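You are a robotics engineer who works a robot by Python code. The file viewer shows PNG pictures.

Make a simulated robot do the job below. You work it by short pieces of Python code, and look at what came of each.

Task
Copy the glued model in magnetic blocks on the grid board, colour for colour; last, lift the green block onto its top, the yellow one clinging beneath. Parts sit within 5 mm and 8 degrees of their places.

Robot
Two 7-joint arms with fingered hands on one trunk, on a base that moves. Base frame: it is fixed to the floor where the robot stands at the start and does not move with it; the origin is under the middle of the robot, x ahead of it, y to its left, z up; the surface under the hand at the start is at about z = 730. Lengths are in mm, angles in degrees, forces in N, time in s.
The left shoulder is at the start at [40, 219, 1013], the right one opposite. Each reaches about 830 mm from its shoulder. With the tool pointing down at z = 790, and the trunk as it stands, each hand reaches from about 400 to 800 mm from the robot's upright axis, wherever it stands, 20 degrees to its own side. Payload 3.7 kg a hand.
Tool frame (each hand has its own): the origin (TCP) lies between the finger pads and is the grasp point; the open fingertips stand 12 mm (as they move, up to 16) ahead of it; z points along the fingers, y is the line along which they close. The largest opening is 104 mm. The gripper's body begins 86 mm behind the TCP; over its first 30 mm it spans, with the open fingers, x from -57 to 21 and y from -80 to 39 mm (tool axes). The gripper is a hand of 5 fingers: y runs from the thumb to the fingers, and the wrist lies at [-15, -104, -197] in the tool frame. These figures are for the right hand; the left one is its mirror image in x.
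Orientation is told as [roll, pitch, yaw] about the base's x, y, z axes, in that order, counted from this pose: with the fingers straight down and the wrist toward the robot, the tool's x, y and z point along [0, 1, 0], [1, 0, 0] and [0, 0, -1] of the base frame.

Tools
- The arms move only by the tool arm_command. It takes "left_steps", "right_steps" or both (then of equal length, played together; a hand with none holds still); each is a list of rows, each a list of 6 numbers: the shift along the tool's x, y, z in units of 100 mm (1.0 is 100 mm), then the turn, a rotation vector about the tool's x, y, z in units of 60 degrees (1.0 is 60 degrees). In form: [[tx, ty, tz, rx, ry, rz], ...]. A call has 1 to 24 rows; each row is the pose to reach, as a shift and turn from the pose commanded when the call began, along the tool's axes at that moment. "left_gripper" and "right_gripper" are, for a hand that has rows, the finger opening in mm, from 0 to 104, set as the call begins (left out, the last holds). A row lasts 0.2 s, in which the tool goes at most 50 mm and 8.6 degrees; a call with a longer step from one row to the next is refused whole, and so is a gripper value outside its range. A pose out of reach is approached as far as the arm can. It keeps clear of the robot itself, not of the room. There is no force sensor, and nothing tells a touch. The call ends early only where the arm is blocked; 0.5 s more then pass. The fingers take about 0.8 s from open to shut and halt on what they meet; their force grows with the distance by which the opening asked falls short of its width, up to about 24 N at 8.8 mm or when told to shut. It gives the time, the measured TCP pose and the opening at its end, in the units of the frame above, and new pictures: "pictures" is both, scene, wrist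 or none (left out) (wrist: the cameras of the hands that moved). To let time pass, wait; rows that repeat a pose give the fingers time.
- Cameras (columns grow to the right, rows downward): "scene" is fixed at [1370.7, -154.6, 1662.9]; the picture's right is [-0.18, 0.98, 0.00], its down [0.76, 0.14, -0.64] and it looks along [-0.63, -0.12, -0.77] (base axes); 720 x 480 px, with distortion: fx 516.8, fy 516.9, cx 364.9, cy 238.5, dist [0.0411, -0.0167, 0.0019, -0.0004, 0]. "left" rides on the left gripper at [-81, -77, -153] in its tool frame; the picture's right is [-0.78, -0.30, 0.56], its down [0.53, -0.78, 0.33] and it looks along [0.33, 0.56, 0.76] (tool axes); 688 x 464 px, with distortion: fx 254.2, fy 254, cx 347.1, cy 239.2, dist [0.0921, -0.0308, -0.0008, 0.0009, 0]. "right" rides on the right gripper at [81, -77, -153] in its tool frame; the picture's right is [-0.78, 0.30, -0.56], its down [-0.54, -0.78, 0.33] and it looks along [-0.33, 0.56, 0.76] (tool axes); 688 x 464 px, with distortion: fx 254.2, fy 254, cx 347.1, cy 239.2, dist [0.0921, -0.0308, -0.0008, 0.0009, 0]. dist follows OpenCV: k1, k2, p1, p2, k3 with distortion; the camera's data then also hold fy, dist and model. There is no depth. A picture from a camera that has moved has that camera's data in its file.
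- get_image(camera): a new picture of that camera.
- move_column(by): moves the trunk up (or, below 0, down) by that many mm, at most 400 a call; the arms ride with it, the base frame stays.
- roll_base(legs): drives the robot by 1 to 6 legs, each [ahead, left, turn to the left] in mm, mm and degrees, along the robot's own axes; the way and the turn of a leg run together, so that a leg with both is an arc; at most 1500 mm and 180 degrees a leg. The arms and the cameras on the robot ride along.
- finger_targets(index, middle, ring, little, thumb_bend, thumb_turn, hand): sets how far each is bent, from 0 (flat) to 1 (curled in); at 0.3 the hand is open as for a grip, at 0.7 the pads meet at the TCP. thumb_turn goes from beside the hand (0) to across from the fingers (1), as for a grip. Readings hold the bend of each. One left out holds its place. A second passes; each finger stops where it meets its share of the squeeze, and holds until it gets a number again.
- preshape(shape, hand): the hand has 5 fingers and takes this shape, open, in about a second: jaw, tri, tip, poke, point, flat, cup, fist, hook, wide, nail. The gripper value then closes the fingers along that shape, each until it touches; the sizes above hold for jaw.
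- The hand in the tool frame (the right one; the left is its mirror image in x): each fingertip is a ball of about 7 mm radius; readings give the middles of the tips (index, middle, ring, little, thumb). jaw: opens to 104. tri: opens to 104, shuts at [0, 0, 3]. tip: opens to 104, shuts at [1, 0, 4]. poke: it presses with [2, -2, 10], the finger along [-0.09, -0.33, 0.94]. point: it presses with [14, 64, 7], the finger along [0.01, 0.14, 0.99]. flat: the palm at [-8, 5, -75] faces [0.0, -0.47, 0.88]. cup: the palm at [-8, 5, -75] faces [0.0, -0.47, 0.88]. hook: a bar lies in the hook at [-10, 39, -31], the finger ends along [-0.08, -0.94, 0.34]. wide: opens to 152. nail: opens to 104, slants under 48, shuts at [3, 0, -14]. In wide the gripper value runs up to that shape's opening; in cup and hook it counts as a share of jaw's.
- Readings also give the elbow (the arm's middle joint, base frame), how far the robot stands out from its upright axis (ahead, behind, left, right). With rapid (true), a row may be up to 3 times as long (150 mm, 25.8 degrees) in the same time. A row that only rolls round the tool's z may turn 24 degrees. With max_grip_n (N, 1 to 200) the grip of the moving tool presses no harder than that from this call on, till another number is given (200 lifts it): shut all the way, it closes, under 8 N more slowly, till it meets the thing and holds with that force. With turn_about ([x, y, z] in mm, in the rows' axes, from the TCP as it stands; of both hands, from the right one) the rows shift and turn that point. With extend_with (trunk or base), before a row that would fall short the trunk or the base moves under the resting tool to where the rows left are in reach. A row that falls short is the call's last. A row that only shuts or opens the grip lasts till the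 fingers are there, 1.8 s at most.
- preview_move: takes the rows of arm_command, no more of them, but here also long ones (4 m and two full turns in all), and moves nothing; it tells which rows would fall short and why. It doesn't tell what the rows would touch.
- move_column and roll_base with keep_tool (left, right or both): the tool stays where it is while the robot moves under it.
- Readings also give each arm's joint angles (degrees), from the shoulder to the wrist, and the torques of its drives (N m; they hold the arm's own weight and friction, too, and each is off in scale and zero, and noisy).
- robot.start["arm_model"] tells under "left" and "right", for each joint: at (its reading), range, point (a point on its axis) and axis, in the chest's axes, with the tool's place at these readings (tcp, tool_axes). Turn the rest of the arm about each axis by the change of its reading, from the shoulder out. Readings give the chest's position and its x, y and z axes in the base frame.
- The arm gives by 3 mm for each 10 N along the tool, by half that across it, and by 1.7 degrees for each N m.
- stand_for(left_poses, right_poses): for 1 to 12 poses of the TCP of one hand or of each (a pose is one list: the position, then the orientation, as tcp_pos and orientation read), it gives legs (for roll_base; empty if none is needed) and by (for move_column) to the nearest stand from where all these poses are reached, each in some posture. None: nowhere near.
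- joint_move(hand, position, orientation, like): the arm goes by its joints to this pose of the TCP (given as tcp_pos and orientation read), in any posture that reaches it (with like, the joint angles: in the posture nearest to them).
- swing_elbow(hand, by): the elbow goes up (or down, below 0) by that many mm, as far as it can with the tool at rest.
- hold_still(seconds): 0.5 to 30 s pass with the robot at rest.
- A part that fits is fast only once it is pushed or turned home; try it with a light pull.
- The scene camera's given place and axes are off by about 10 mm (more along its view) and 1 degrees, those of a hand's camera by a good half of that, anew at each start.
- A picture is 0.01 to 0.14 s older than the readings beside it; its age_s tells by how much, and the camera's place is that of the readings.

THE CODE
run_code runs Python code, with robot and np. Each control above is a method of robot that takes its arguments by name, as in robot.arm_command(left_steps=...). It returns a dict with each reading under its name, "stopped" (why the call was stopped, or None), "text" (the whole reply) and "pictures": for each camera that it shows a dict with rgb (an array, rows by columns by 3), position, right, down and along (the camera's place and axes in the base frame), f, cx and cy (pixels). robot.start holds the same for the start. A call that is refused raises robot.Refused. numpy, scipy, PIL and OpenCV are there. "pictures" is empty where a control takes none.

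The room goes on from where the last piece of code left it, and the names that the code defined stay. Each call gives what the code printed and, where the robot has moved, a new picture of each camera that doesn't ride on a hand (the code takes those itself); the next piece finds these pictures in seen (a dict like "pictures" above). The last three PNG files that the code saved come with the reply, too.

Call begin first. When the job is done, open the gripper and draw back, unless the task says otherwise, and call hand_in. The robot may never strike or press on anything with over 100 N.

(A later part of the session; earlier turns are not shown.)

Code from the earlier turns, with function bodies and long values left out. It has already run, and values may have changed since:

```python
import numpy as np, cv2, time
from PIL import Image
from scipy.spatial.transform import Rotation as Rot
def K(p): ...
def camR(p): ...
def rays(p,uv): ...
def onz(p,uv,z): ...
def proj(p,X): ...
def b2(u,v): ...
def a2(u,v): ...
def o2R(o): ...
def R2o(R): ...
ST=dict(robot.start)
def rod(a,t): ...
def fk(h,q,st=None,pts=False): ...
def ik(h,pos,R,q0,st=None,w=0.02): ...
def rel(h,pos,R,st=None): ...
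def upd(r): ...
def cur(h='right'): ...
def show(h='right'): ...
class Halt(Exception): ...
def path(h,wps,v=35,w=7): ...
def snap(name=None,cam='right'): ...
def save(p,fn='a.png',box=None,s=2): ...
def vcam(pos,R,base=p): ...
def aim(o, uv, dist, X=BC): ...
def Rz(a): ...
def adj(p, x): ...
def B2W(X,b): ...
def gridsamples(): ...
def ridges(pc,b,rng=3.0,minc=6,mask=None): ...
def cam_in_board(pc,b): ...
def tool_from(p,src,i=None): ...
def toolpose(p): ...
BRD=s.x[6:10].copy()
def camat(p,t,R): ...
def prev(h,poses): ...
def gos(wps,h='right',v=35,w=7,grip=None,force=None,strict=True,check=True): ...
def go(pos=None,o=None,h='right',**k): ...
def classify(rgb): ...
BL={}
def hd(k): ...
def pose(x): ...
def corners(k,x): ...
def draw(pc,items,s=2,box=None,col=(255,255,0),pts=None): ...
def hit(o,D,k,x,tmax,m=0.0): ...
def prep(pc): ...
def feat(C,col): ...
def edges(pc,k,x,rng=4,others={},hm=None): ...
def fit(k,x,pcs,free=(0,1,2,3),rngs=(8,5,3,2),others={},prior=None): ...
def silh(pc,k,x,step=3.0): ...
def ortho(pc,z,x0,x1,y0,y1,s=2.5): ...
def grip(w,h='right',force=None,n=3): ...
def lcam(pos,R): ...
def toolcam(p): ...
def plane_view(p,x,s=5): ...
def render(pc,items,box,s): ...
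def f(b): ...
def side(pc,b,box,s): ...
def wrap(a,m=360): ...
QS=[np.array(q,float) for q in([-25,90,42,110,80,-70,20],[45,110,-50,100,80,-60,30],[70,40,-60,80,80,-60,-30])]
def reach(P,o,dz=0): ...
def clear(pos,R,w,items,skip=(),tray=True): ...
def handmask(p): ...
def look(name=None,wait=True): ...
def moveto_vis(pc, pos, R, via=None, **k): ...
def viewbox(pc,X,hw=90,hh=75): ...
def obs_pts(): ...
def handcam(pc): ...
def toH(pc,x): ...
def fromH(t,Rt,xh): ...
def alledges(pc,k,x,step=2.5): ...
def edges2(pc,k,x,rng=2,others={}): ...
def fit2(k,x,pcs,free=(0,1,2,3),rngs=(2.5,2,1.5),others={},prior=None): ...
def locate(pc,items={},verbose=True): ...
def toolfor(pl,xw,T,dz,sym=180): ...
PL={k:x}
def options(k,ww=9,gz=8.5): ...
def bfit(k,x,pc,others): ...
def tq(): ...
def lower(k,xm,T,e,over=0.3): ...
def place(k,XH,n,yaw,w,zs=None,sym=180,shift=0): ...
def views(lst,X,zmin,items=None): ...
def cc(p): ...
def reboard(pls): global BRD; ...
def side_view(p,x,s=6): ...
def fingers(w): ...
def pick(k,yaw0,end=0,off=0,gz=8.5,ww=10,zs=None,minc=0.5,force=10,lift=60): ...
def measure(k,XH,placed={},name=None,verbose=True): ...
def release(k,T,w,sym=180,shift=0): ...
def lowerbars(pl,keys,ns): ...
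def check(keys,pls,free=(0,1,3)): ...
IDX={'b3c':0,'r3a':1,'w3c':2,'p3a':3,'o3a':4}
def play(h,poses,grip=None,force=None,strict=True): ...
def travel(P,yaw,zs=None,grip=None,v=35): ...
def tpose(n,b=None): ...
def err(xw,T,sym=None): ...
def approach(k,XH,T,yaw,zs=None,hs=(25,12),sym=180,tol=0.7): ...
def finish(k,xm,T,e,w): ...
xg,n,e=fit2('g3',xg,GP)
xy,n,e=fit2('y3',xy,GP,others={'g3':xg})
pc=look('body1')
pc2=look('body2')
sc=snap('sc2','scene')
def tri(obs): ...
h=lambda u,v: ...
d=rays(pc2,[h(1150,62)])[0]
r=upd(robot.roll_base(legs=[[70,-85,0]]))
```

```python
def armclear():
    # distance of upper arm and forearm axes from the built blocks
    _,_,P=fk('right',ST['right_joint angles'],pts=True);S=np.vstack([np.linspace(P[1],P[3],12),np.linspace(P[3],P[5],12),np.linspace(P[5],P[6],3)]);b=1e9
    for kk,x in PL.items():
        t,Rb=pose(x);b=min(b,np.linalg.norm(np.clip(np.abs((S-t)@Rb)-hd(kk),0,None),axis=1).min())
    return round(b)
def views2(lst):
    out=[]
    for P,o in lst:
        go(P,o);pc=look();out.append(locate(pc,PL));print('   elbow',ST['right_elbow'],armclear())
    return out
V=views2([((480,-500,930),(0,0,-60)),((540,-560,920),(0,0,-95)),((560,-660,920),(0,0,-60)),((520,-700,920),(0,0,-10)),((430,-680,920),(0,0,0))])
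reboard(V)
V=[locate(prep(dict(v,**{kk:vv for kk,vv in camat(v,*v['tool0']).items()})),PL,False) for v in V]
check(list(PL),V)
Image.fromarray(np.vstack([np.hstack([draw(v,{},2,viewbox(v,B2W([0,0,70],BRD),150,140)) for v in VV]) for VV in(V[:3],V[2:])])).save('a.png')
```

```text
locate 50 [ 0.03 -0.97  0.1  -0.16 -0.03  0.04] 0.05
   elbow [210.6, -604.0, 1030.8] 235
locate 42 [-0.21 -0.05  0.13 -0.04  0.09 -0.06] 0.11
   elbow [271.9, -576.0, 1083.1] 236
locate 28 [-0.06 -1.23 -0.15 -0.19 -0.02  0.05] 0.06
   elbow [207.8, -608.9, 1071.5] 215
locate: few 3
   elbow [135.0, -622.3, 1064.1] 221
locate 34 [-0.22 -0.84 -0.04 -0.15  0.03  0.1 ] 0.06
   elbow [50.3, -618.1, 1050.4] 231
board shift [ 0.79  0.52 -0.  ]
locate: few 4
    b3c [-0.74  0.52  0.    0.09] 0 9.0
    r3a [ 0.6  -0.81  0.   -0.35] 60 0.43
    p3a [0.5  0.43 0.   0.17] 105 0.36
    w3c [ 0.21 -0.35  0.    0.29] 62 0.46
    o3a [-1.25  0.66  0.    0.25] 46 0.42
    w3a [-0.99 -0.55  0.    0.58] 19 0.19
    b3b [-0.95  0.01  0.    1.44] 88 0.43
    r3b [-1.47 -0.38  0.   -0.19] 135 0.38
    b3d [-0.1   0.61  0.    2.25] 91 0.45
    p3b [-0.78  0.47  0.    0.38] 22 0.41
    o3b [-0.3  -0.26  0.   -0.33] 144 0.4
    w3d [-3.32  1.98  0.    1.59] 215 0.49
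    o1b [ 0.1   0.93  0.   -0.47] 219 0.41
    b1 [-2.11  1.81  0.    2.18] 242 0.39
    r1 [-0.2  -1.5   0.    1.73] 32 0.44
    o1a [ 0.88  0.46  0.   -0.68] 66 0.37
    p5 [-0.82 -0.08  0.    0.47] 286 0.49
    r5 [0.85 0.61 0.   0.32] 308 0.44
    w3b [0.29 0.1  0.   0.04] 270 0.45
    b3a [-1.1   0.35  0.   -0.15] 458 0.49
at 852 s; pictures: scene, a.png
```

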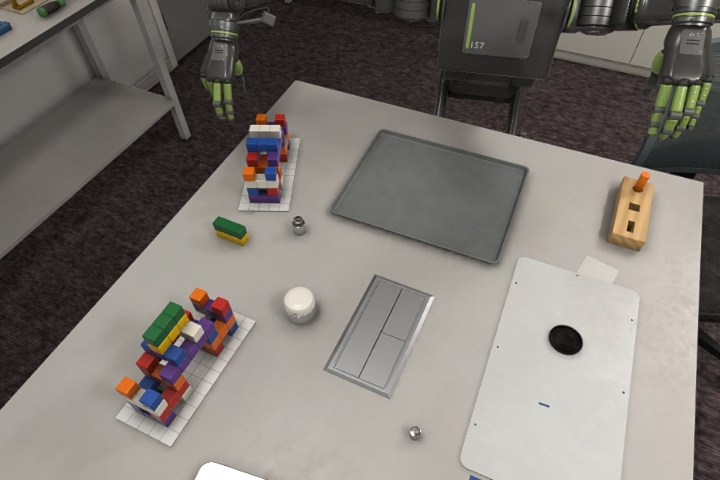

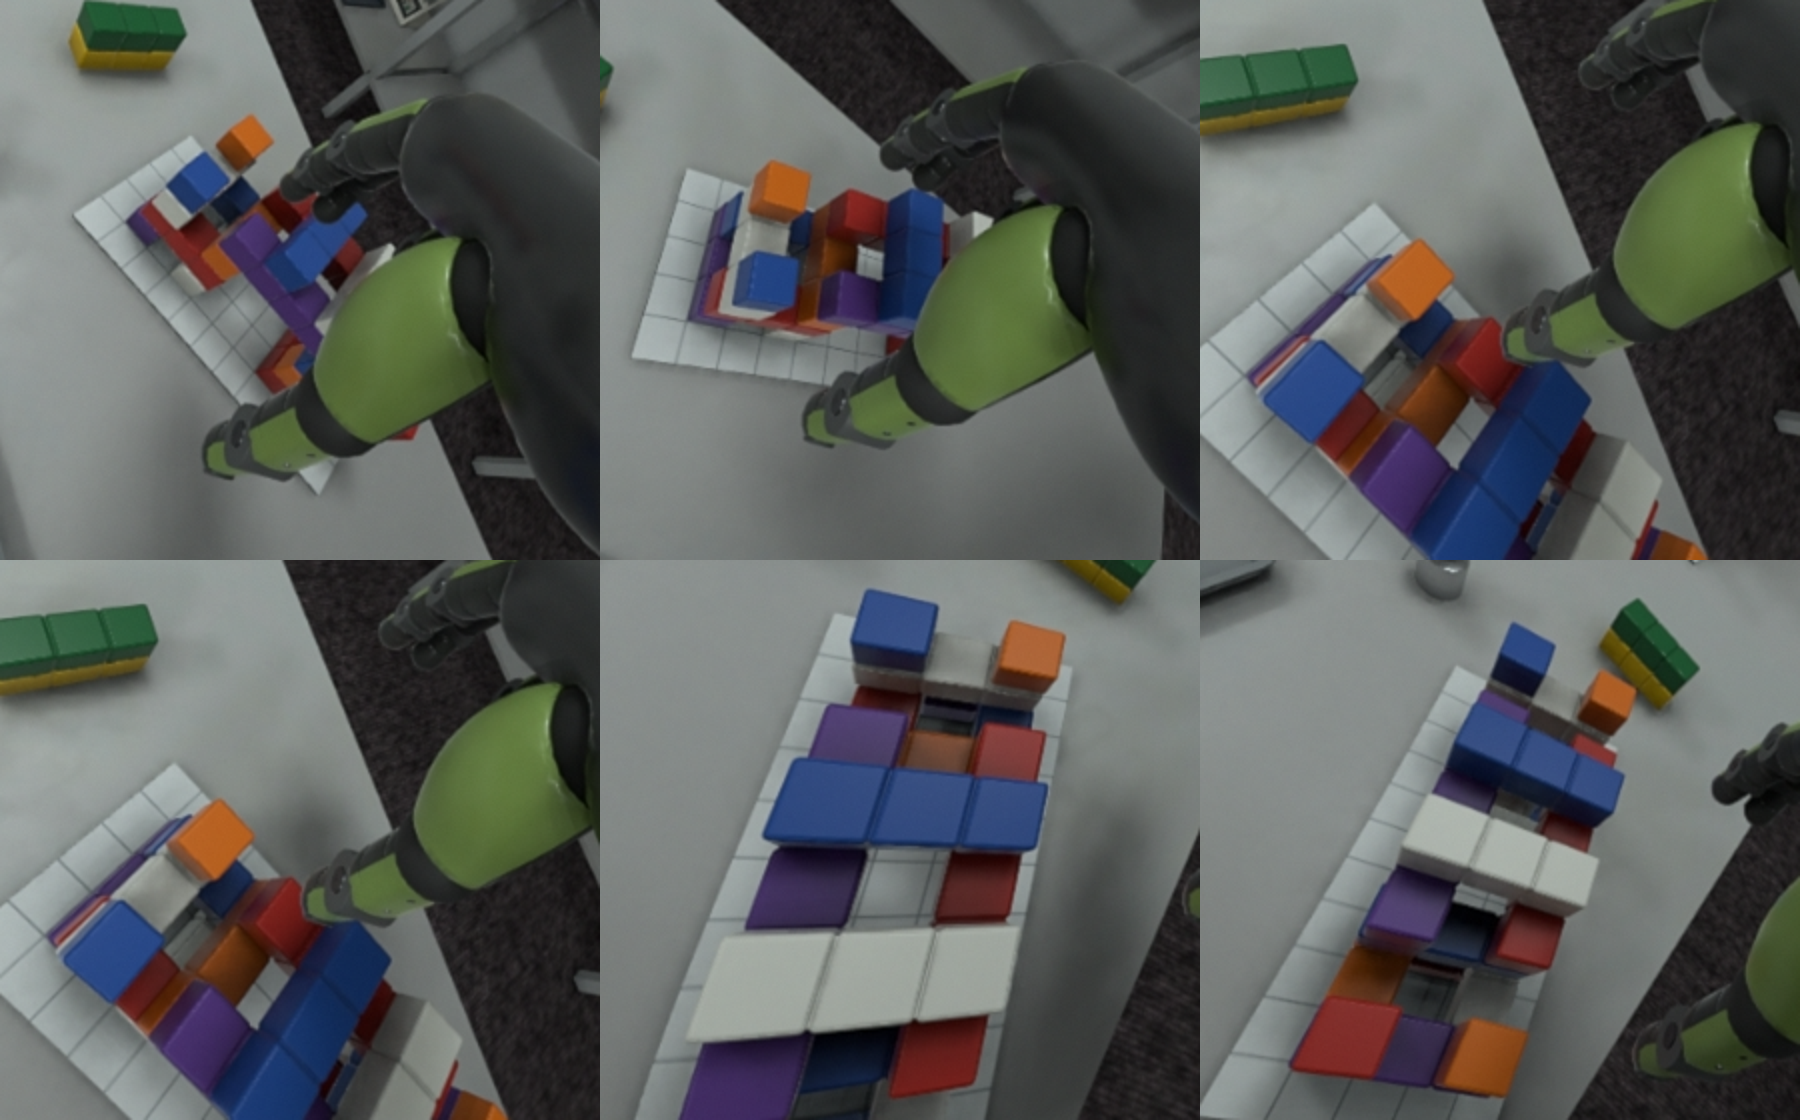

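```python
def W2B(X): return (np.array(X)-BRD[:3])@Rz(BRD[3])
go((520,-620,930),(0,0,BRD[3]))
upd(robot.preshape(shape='jaw',hand='right'));grip(80,n=4);print(ST['right_fingertips'])
TH=np.array([0,-47.3,3.]);Rj=o2R([0,0,BRD[3]])
def tool_for_thumb(u,v,z): return B2W([u,v,z],BRD)-Rj@TH
go(tool_for_thumb(73.2,2,75+45),Rj,v=15);show()
pc=look();pl_=locate(pc,PL);print('thumb',W2B(pl_['tool'][0]+pl_['tool'][1]@TH),armclear())
moveto_vis(pl_,tool_for_thumb(73.2,2,75+32),Rj,v=5)
pc=look();pl_=locate(pc,PL);print('thumb',W2B(pl_['tool'][0]+pl_['tool'][1]@TH))
for kk in('w3d','b1','o1b','o3b'): print(kk,err(fit2(kk,PL[kk],[pl_],free=(0,1,3),others=PL)[0],tpose(IDX[kk])))
for z in(100,90,80,68): print(z,clear(tool_for_thumb(73.2,2,z),Rj,80,PL,tray=False))
draw(pl_,{kk:PL[kk] for kk in('w3d','o3b','b1')},5,(200,230,420,420)).save('a.png')
```

```text
[[6.0, 46.7, 4.3], [-11.6, 46.8, 4.1], [-28.1, 48.6, -0.9], [-43.6, 48.9, -15.4], [-0.2, -48.1, 3.0]]
right t=857.0 [575.3, -590.7, 857.9] [0.0, -0.1, 9.4] w 81.0 q [88.3, 80.6, -88.0, 83.5, 94.6, -53.5, -8.3] el [182.6, -610.3, 1057.9] chest [70.7, -85.7, 1056.2]
locate 31 [ 1.11  0.56  0.04  0.06 -0.06 -0.04] 0.04
thumb [ 74.84   2.67 120.86] 155
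locate 31 [ 1.86  0.12  0.2   0.01 -0.04  0.08] 0.06
thumb [ 73.07   2.04 105.88]
w3d [-3.25  1.74  0.    1.33]
b1 [-1.83  1.32  0.    1.74]
o1b [-0.24  0.13  0.   -2.5 ]
o3b [-0.34 -0.58  0.    0.49]
100 (7.4, 'p5')
90 (5.5, 'p5')
80 (3.8, 'p5')
68 (0.8, 'o3b')
at 859 s; pictures: scene, a.png
```

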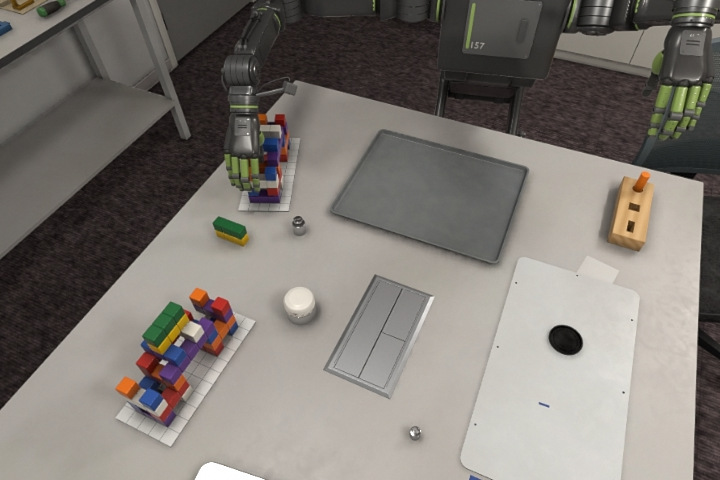

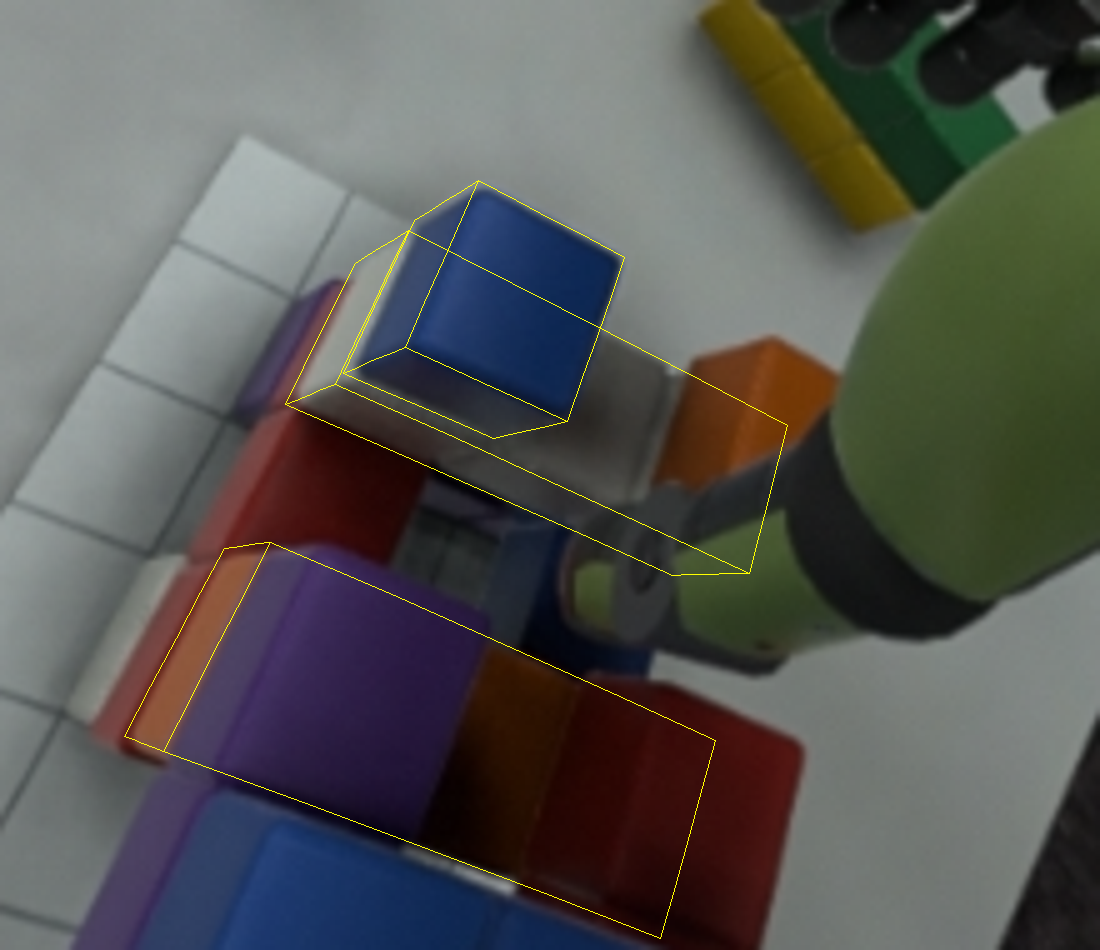

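```python
def state():
    pc=look();pl=locate(pc,PL,False);th=W2B(pl['tool'][0]+pl['tool'][1]@TH);o={}
    for kk in('w3d','b1','r3b','o3b','p5'):
        x=fit2(kk,PL[kk],[pl],free=(0,1,3),others=PL)[0];o[kk]=err(x,tpose(IDX[kk]))[[0,1,3]]
        if kk in('w3d','b1'): PL[kk]=x
    print('thumb',th,'off',(pl['tool'][0]-pl['tool0'][0])[:2],' '.join('%s %s'%(a,np.round(b,1)) for a,b in o.items()));return pl,th,o
def thumbto(th,u,v,z,vv=4):
    p0,_=cur();go(p0+Rz(BRD[3])@(np.array([u,v,z])-th),v=vv)
pl_,th,o=state()
thumbto(th,74.3,1.5,85);pl_,th,o=state()
thumbto(th,74.6,1.5,69,3);pl_,th,o=state()
b0=o['b1'][0];w0=o['w3d'][0]
for i in range(6):
    p0,_=cur();go(p0+Rz(BRD[3])@[1.0,0,0],v=.5);pl_,th,o=state()
    if o['b1'][0]-b0>1.5 or o['w3d'][0]-w0>1.8 or th[0]>80: break
draw(pl_,{kk:tpose(IDX[kk]) for kk in('w3d','o3b','b1')},5,(200,210,420,400)).save('a.png')
```

```text
thumb [ 73.15   2.1  105.97] off [1.86 0.15] w3d [-3.3  1.8  1.2] b1 [-1.8  1.3  1.6] r3b [-1.5 -0.2 -0.1] o3b [-0.3 -0.6  0.5] p5 [-0.6 -0.6  0.6]
thumb [73.89  1.09 85.96] off [0.83 0.18] w3d [-3.3  1.8  1.2] b1 [-1.9  1.3  1.5] r3b [-1.5 -0.2 -0.1] o3b [-0.4 -0.5  0.6] p5 [-0.6 -0.6  0.8]
thumb [74.93  1.   68.85] off [ 1.19 -0.18] w3d [-3.3  1.6  1.2] b1 [-1.8  1.2  2.2] r3b [-1.6 -0.3 -0.3] o3b [-0.4 -0.5  0.5] p5 [-0.6 -0.7  0.7]
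thumb [75.72  1.13 69.45] off [ 0.51 -0.05] w3d [-3.2  1.7  1.2] b1 [-1.7  1.3  3. ] r3b [-1.5 -0.3 -0.2] o3b [-0.4 -0.5  0.4] p5 [-0.6 -0.6  0.7]
thumb [76.42  1.28 68.8 ] off [ 0.6  -0.34] w3d [-3.3  1.7  1.2] b1 [-1.8  1.2  2.7] r3b [-1.6 -0.3 -0.2] o3b [-0.5 -0.5  0.4] p5 [-0.7 -0.6  0.8]
thumb [77.87  1.54 68.88] off [ 0.71 -0.21] w3d [-3.3  1.7  1.2] b1 [-1.8  1.3  2.9] r3b [-1.6 -0.3 -0.3] o3b [-0.4 -0.5  0.4] p5 [-0.7 -0.5  0.7]
thumb [77.64  1.68 68.26] off [ 0.62 -0.03] w3d [-3.3  1.6  1.1] b1 [-1.8  1.2  2.8] r3b [-1.5 -0.3 -0.2] o3b [-0.4 -0.5  0.4] p5 [-0.6 -0.6  0.7]
thumb [78.27  1.75 68.74] off [0.4  0.24] w3d [-3.3  1.7  1.1] b1 [-1.8  1.2  2.9] r3b [-1.6 -0.3 -0.2] o3b [-0.4 -0.5  0.4] p5 [-0.8 -0.5  0.6]
thumb [80.61  1.35 68.7 ] off [ 0.43 -0.46] w3d [-1.1  1.9  4.5] b1 [-0.4  1.3  2.7] r3b [-1.5 -0.3 -0.2] o3b [-0.4 -0.4  0.4] p5 [-0.7 -0.4  0.5]
at 871 s; pictures: scene, a.png
```

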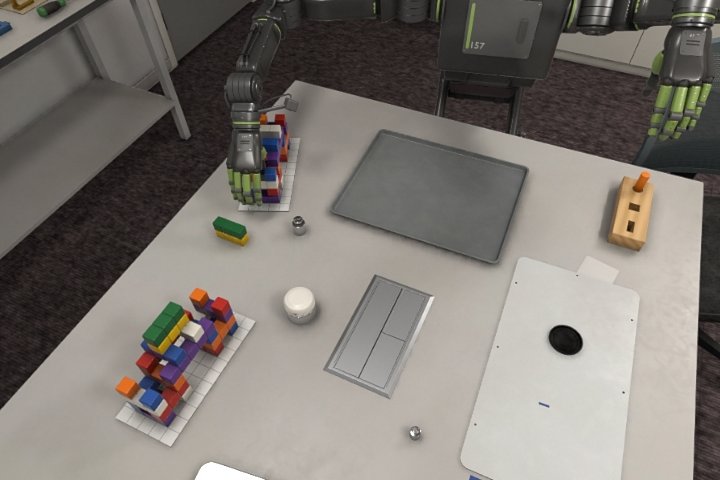

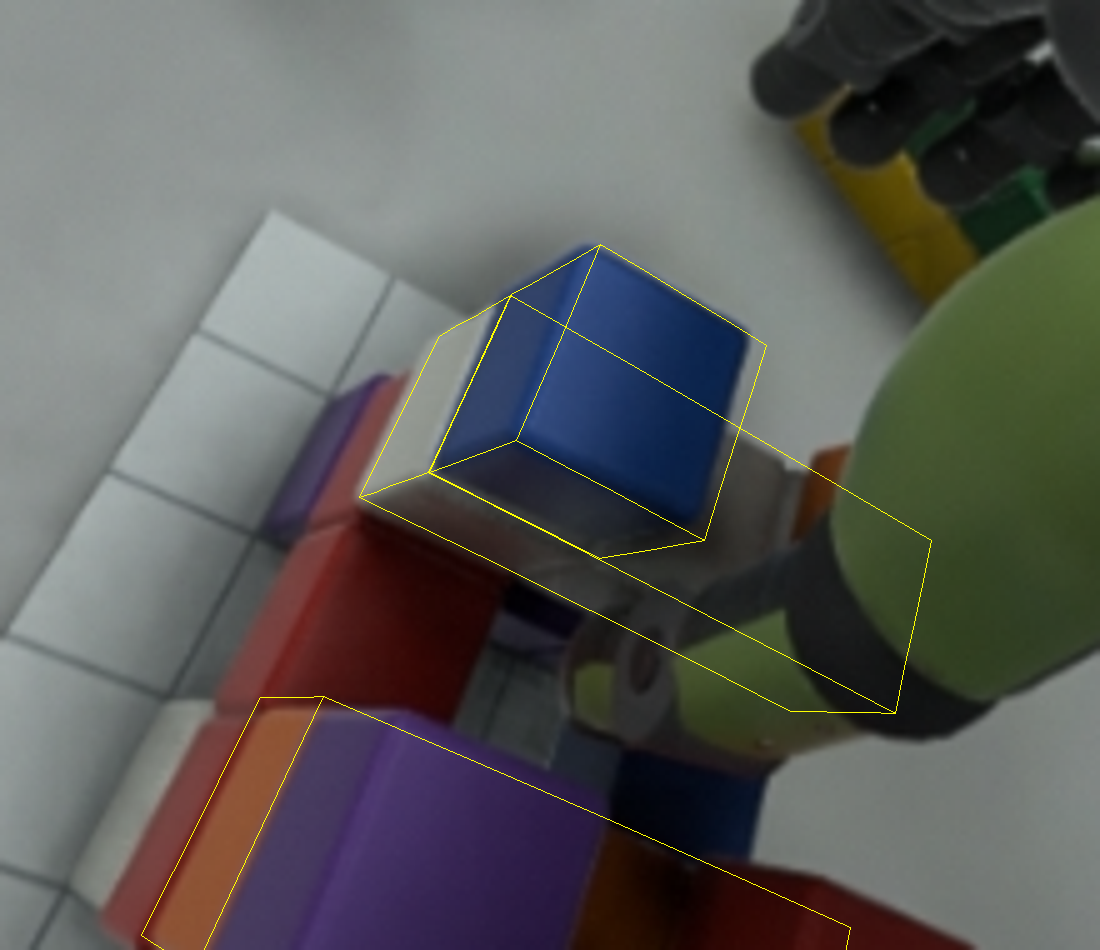

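```python
thumbto(th,76,1.5,69,1.5);pl_,th,o=state()
thumbto(th,75.5,1.5,90,4);thumbto(np.array([75.5,1.5,90]),75.5,1.5,140,15);pl_,th,o=state()
go(cur()[0]*[1,1,0]+[0,0,905])
V=views2([((585,-640,900),(0,0,-20)),((560,-610,900),(0,0,-70)),((560,-560,900),(0,0,-100)),((510,-540,905),(0,0,-50))])
check(['w3d','o1b','b1','r3b','b3b','p3a','w3c','o3b'],V)
Image.fromarray(np.hstack([draw(v,{kk:tpose(IDX[kk]) for kk in('w3d','o1b','b1')},4,viewbox(v,B2W([100,0,70],BRD),60,70)) for v in V])).save('a.png')
```

```text
thumb [75.56  1.64 68.97] off [ 0.59 -0.16] w3d [-0.9  1.6  1.3] b1 [0.4 1.2 2.6] r3b [-1.6 -0.3 -0.3] o3b [-0.5 -0.5  0.5] p5 [-0.7 -0.6  0.7]
thumb [ 75.82   1.37 140.56] off [ 0.97 -0.65] w3d [-0.9  1.8  1.4] b1 [0.5 1.5 1.7] r3b [-1.6 -0.2 -0.2] o3b [-0.4 -0.5  0.5] p5 [-0.5 -0.4  0.6]
locate 22 [ 0.36 -0.02 -0.47 -0.04 -0.14 -0.  ] 0.06
   elbow [190.7, -612.7, 1064.5] 197
locate 48 [ 0.11 -0.24  0.4  -0.04  0.01 -0.01] 0.06
   elbow [226.0, -599.7, 1065.4] 199
locate 33 [ 0.68 -0.4  -0.33  0.01 -0.05  0.17] 0.11
   elbow [292.6, -564.1, 1076.3] 227
locate 50 [ 0.98 -0.33 -0.32 -0.05 -0.1  -0.01] 0.06
   elbow [176.3, -617.6, 1074.5] 216
    w3d [-0.47  1.67  0.    1.59] 173 0.43
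    o1b [2.65 0.53 0.   0.18] 202 0.35
    b1 [0.41 1.58 0.   3.46] 196 0.41
    r3b [-1.73 -0.4   0.   -0.12] 154 0.33
    b3b [-0.41  0.06  0.    1.99] 106 0.38
    p3a [0.63 0.61 0.   0.1 ] 165 0.41
    w3c [-0.38  0.25  0.   -0.45] 58 0.41
    o3b [-0.29 -0.28  0.   -0.45] 144 0.41
at 886 s; pictures: scene, a.png
```

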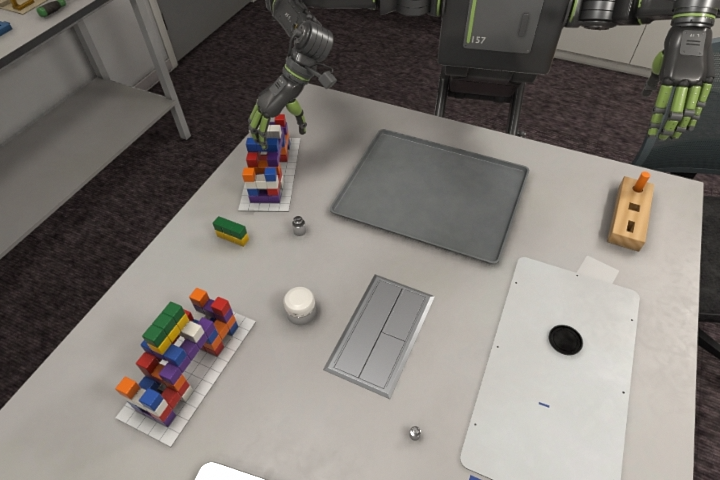

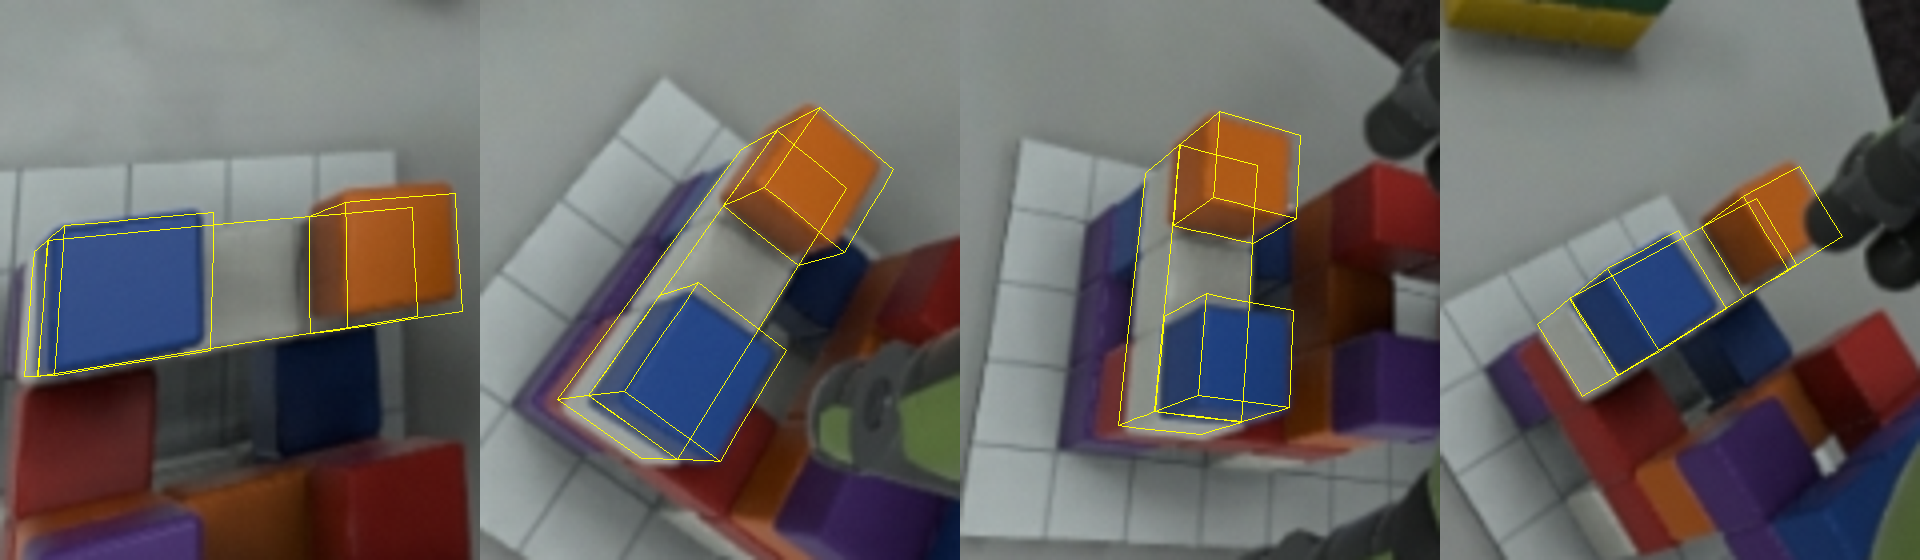

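```python
go(cur()[0]+[0,0,25]);upd(robot.preshape(shape='tri',hand='right'));grip(36,n=4)
BL['g3']=np.r_[xg[:2],768.3,xg[3]];BL['y3']=np.r_[xy[:2],743.5,xy[3]]
travel(np.r_[xg[:2],930],-14.4,zs=930);show();print(armclear())
go(np.r_[xg[:2],870],v=15);show();print(armclear())
go(np.r_[xg[:2],820],v=12);show();print(armclear())
pc=look();x,n,e=fit2('g3',BL['g3'],[pc],free=(0,1,3),others=BL);print(x,n,e);y_=fit2('y3',BL['y3'],[pc],free=(0,1,3),others=BL);print(y_)
draw(pc,{'g3':x,'y3':y_[0]},2).save('a.png')
```

```text
right t=893.6 [687.7, -634.7, 930.4] [0.0, 0.0, -14.3] w 37.4 q [92.9, 57.4, -81.2, 49.7, 79.6, -62.7, 7.0] el [296.6, -560.3, 1081.2] chest [71.8, -87.2, 1069.7]
240
right t=895.1 [683.9, -631.1, 870.5] [0.0, -0.1, -14.3] w 37.4 q [85.1, 59.1, -80.8, 53.1, 79.1, -55.7, 9.7] el [289.0, -567.3, 1059.2] chest [71.9, -87.3, 1069.7]
194
right t=896.6 [685.4, -634.4, 819.5] [0.0, -0.1, -14.3] w 37.4 q [78.8, 57.9, -80.1, 50.5, 79.9, -49.7, 8.8] el [288.2, -562.8, 1035.5] chest [71.8, -87.2, 1069.7]
145
[ 684.53 -633.67  768.3    75.28] 98 0.55
(array([ 684.87, -633.62,  743.5 ,   75.64]), 69, 0.26)
at 897 s; pictures: scene, a.png
```

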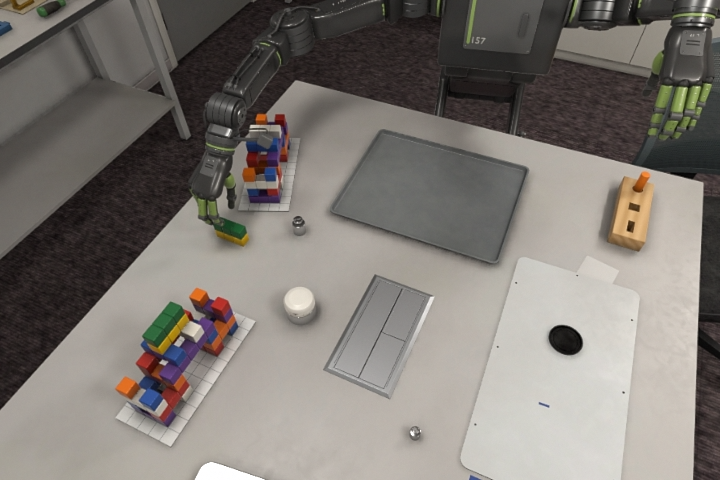

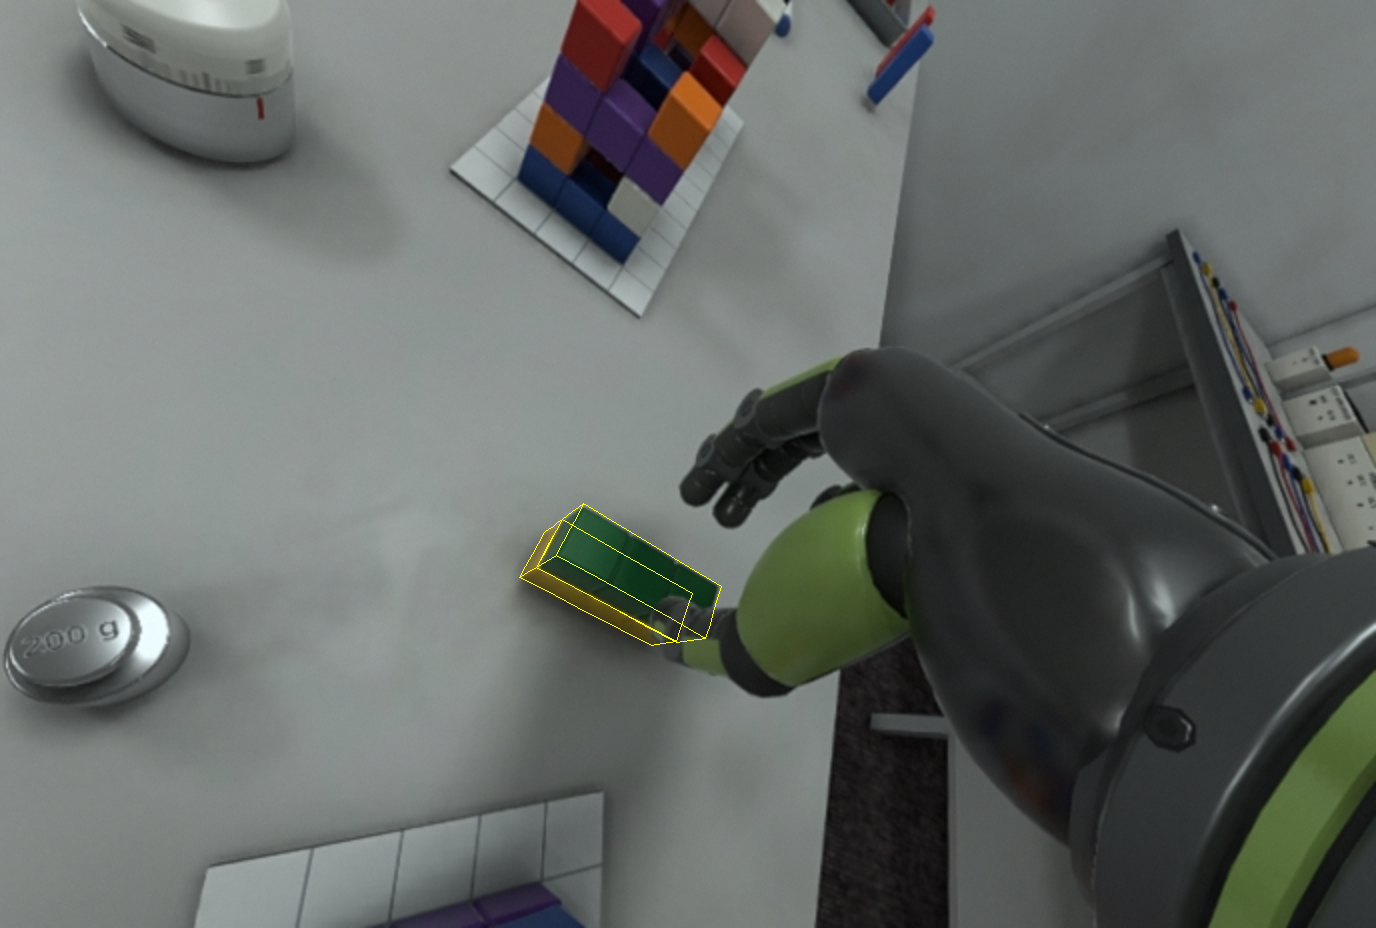

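```python
def both(pc):
    x=fit2('g3',BL['g3'],[pc],free=(0,1,3),others=BL,rngs=(3.5,2,1.5));y=fit2('y3',BL['y3'],[pc],free=(0,1,3),others=BL,rngs=(3.5,2,1.5));BL['g3']=x[0];BL['y3']=y[0]
    print(' g',toH(pc,x[0])[:4],x[1:],' y',toH(pc,y[0])[:4],y[1:]);return x[0],y[0]
x,y_=both(pc);R=o2R([0,0,(x[3]+y_[3])/2-90]);P=np.r_[(x[:2]+y_[:2])/2,x[2]+8]+R[:,1]*.8
moveto_vis(pc,P+[0,0,18],R,v=7);pc=look();x,y_=both(pc)
P=np.r_[(x[:2]+y_[:2])/2,x[2]+8]+R[:,1]*.8;t=pc['tool'][0];moveto_vis(pc,np.r_[t[:2]+.7*(P-t)[:2],P[2]+.3],pc['tool'][1],v=5)
pc=look();x,y_=both(pc);print(armclear());i0=draw(pc,{'g3':x,'y3':y_},5,(260,210,400,350))
grip(0,force=5,n=8);print(ST['right_gripper_width']);grip(0,force=10,n=3)
pc=look();x,y_=both(pc);print(ST['right_gripper_width'],ST['right_fingertips']);i1=draw(pc,{'g3':x,'y3':y_},5,(260,210,400,350))
XG=toH(pc,x);XY=toH(pc,y_)
Image.fromarray(np.hstack([i0,i1])).save('a.png')
def smooth(P,R=None,T=3.0):
    p0,Ra=cur();R=Ra if R is None else R;rv=Rot.from_matrix(R@Ra.T).as_rotvec();n=int(round(T/.2));s_=(1-np.cos(np.pi*np.arange(1,n+1)/n))/2
    ps=[(p0+(np.array(P)-p0)*a,Rot.from_rotvec(rv*a).as_matrix()@Ra) for a in s_];t=prev('right',ps)
    if not t.startswith('every row'): print(t);raise Halt()
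    return play('right',ps)
def pair():
    pc=look();hc=handcam(pc);g=fit2('g3',XG,[hc],free=(0,1,3));y=fit2('y3',XY,[hc],free=(0,1,3),others={'g3':g[0]});print(' hand: g',g[0][:4],g[1:],' y',y[0][:4],y[1:])
    pair.im=draw(hc,{'g3':g[0],'y3':y[0]},5,(260,210,400,350));return pc,g[0],y[0]
if abs(ST['right_gripper_width']-21)<4:
    smooth(cur()[0]+[0,0,8],T=1.6);pc,g_,y_=pair();pair.im.save('b.png');show()
    save(snap(None,'scene'),'c.png',(180,170,280,260),7)
```

```text
g [ -1.44   0.97 -50.57  89.66] (100, 0.55)  y [ -1.1    1.11 -75.37  89.94] (70, 0.27)
 g [ -1.52  -0.07 -26.14  89.6 ] (91, 0.51)  y [ -1.17  -0.05 -50.94  90.56] (46, 0.19)
 g [-1.19 -0.71 -8.93 89.03] (90, 0.51)  y [ -0.52  -0.79 -33.73  90.29] (50, 0.29)
105
21.9
 g [-1.29 -0.72 -8.82 88.67] (57, 0.46)  y [ -1.13  -0.55 -33.62  89.34] (39, 0.2)
21.9 [[8.7, 18.4, 3.6], [-9.6, 17.9, 4.3], [-25.5, -5.2, -64.8], [-37.5, -5.6, -70.2], [0.2, -17.6, 3.4]]
 hand: g [-1.3  -0.71 -8.82 88.54] (60, 0.46)  y [ -1.47  -0.54 -33.62  89.2 ] (45, 0.27)
right t=906.7 [685.7, -634.7, 785.5] [0.0, -0.1, -14.8] w 21.9 q [76.5, 56.8, -83.1, 48.7, 81.9, -45.1, 9.1] el [294.6, -561.7, 1025.2] chest [71.1, -87.5, 1068.0]
at 907 s; pictures: scene, a.png, b.png, c.png
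```

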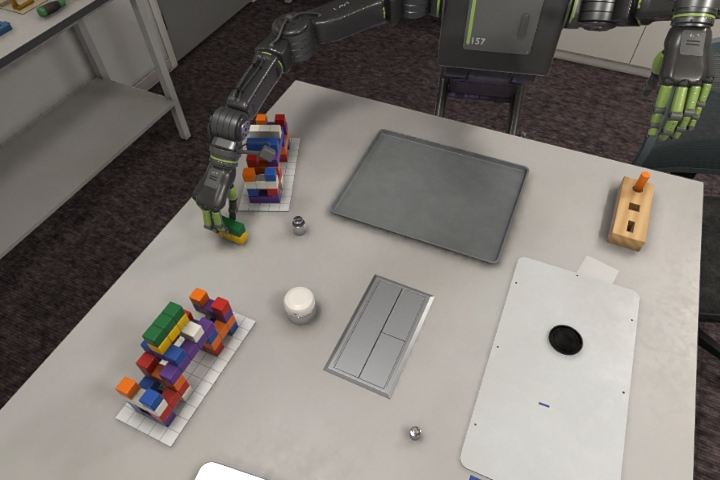

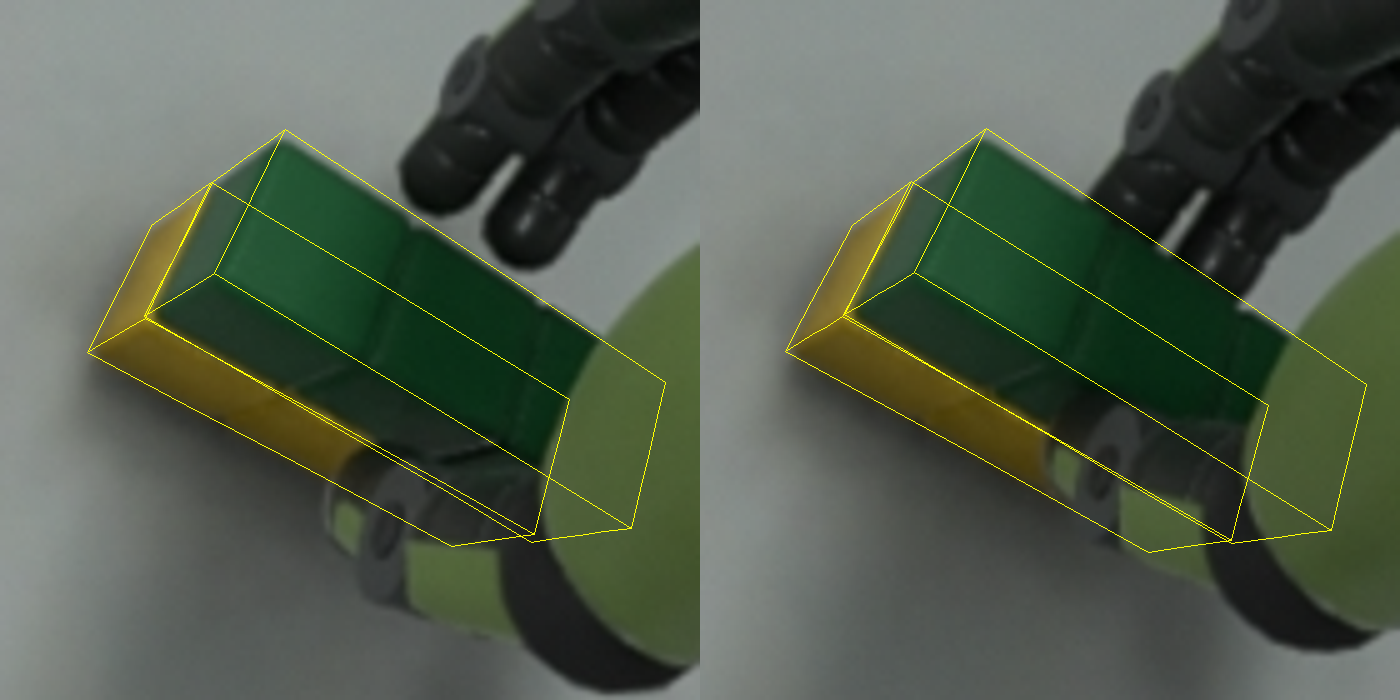

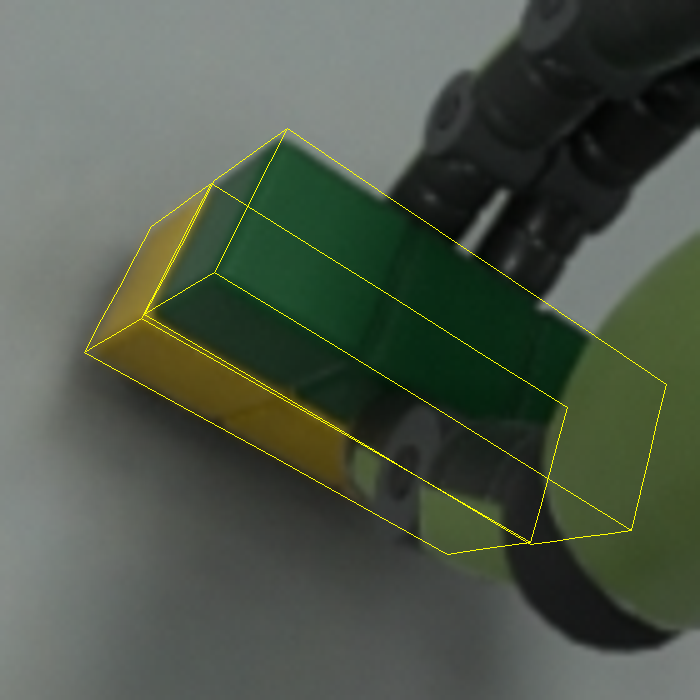

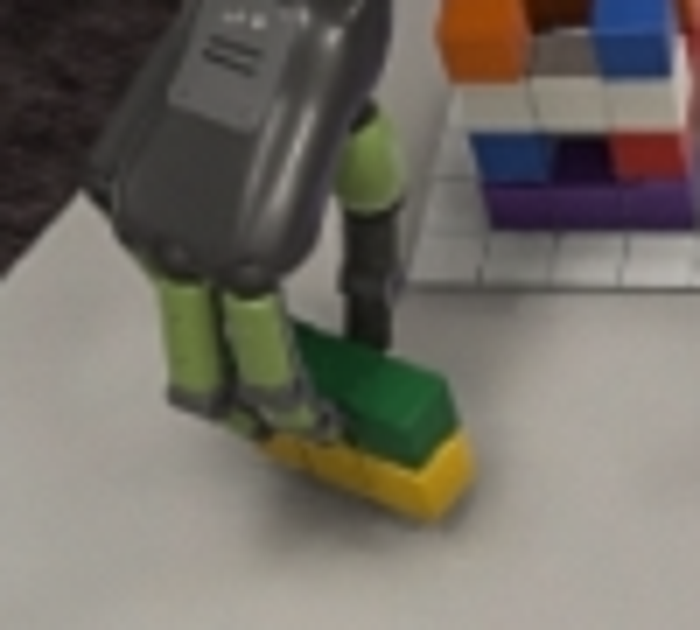

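```python
smooth(np.r_[cur()[0][:2],940],T=4.4);pc,g_,y_=pair()
TY,TGn=tpose(20),tpose(21);yw=BRD[3]-90+1
smooth(TGn[:3]-Rz(yw)@XG[:3]+[0,0,34],o2R([0,0,yw]),T=4.8);show()
def pstate():
    pc,g,y=pair();it={**PL,'g3':fromH(*pc['tool'],g),'y3':fromH(*pc['tool'],y)};pl=locate(pc,it,False)
    eg=err(fromH(*pl['tool'],g),TGn);ey=err(fromH(*pl['tool'],y),TY);print('  err g',eg,'y',ey,'off',(pl['tool'][0]-pl['tool0'][0]));return pl,(eg+ey)/2
pl_,e=pstate()
for h_ in(20,11):
    p0,Ra=cur();smooth(p0+Rz(BRD[3])@(-e[:3]*[.8,.8,1])+[0,0,h_],o2R([0,0,R2o(Ra)[2]-e[3]*.6]),T=1.4);pl_,e=pstate()
for kk in('w3b','b3a'): print(kk,err(fit2(kk,PL[kk],[pl_],free=(0,1,3),others={**PL,'y3':TY+[0,0,11,0],'g3':TGn+[0,0,11,0]})[0],tpose(IDX[kk])))
draw(pl_,{},4,(200,170,440,400)).save('a.png')
```

```text
hand: g [-1.31 -0.73 -8.82 88.52] (55, 0.43)  y [ -0.95  -0.76 -33.62  89.62] (41, 0.26)
right t=917.4 [457.1, -616.0, 940.8] [0.1, -0.1, -79.6] w 21.5 q [93.9, 85.0, -81.1, 110.3, 56.9, -108.6, 95.0] el [152.8, -620.3, 1079.6] chest [69.4, -86.5, 1070.6]
 hand: g [-1.35 -0.82 -8.82 88.36] (58, 0.43)  y [ -1.4   -0.57 -33.62  90.67] (42, 0.29)
  err g [ 0.01  0.23 34.91 -0.68] y [ 0.27  0.2  35.11  1.63] off [ 0.25 -0.25 -0.11]
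 hand: g [-1.6  -1.04 -8.82 89.03] (60, 0.49)  y [ -1.63  -0.67 -33.62  91.24] (44, 0.39)
  err g [-0.49  0.22 20.29 -0.01] y [-0.14  0.2  20.49  2.2 ] off [-0.08 -0.32  0.23]
 hand: g [-1.6  -1.02 -8.82 89.22] (62, 0.51)  y [ -1.78  -0.81 -33.62  90.81] (42, 0.35)
  err g [-0.6   0.59  9.9  -0.79] y [-0.4   0.73 10.1   0.8 ] off [ 0.47 -0.25 -0.53]
w3b [-0.25 -0.    0.   -0.82]
b3a [-0.97  0.69  0.   -0.2 ]
at 922 s; pictures: scene, a.png
```

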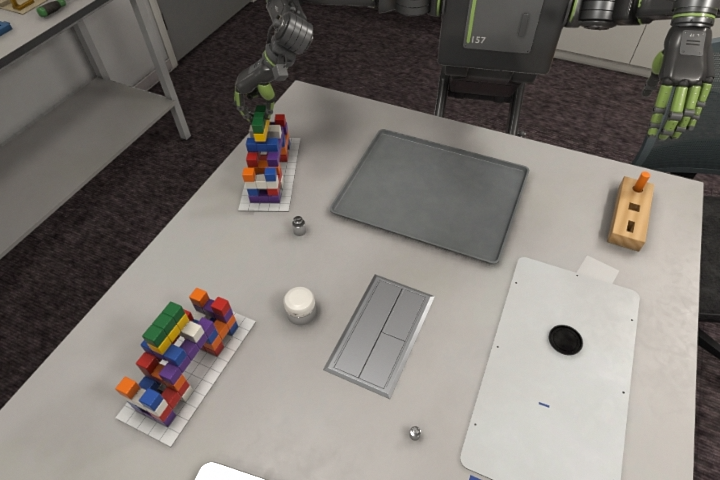

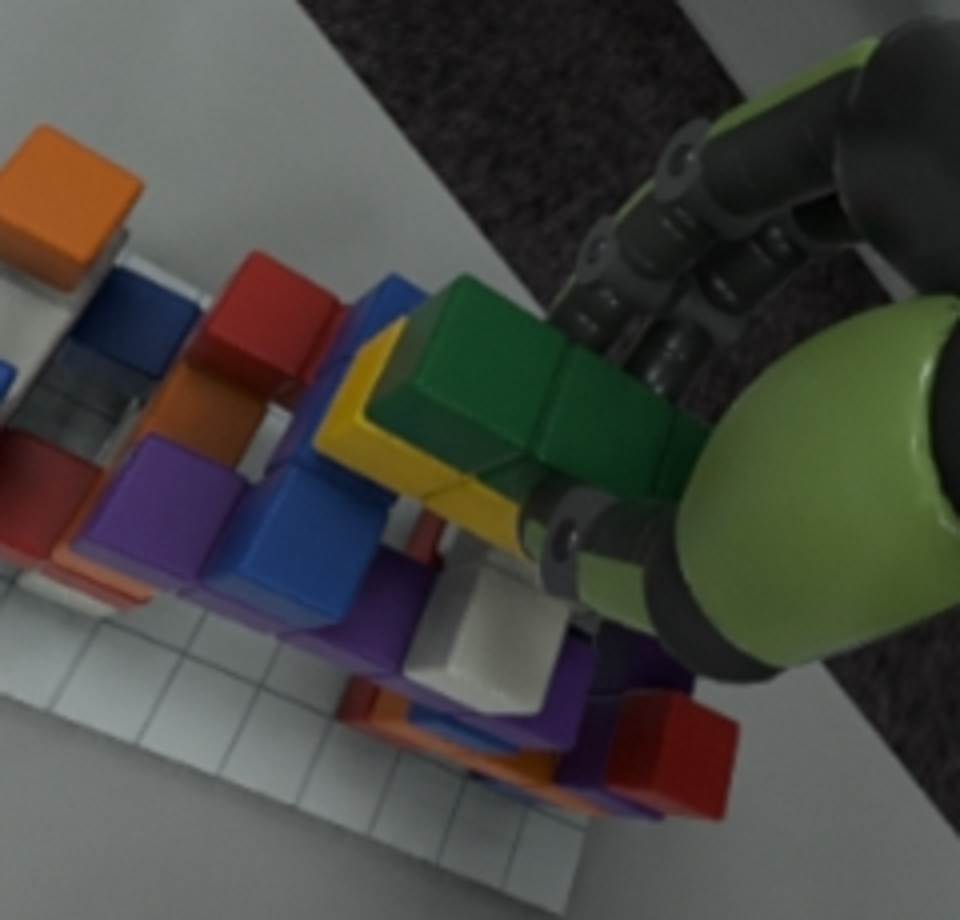

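```python
p0,Ra=cur();smooth(p0+Rz(BRD[3])@(-e[:3]*[.6,.6,1])+[0,0,4.5],T=1.0);pl_,e=pstate()
p0,Ra=cur();smooth(p0+Rz(BRD[3])@(-e[:3]*[.4,.4,1])+[0,0,-.3],T=1.0);pl_,e=pstate();print(tq())
if e[2]>0.9:
    p0,Ra=cur();smooth(p0+[0,0,-e[2]],T=.6);pl_,e=pstate();print(tq())
pair.im.save('a.png')
```

```text
hand: g [-1.57 -0.64 -8.82 88.31] (56, 0.49)  y [ -1.47  -0.57 -33.62  89.86] (45, 0.36)
  err g [ 0.52  0.15  4.82 -1.72] y [ 0.56  0.02  5.02 -0.17] off [ 0.4  -0.45  0.26]
 hand: g [-1.45 -0.44 -8.82 88.1 ] (64, 0.49)  y [ -1.36  -0.   -33.62  89.79] (42, 0.33)
  err g [-0.03 -0.49  1.33 -1.96] y [ 0.41 -0.59  1.53 -0.26] off [ 0.33  0.25 -0.68]
[ 6.19 -0.36  5.07 -0.18 -0.34 -0.2  -0.07]
 hand: g [-1.34 -0.6  -8.82 88.17] (65, 0.5)  y [ -1.18  -0.22 -33.62  90.12] (43, 0.36)
  err g [-0.06 -0.09  0.86 -1.91] y [ 0.33 -0.28  1.06  0.04] off [ 0.65  0.8  -0.01]
[ 5.36  0.03  4.45 -0.06 -0.01 -0.08 -0.07]
at 927 s; pictures: scene, a.png
```

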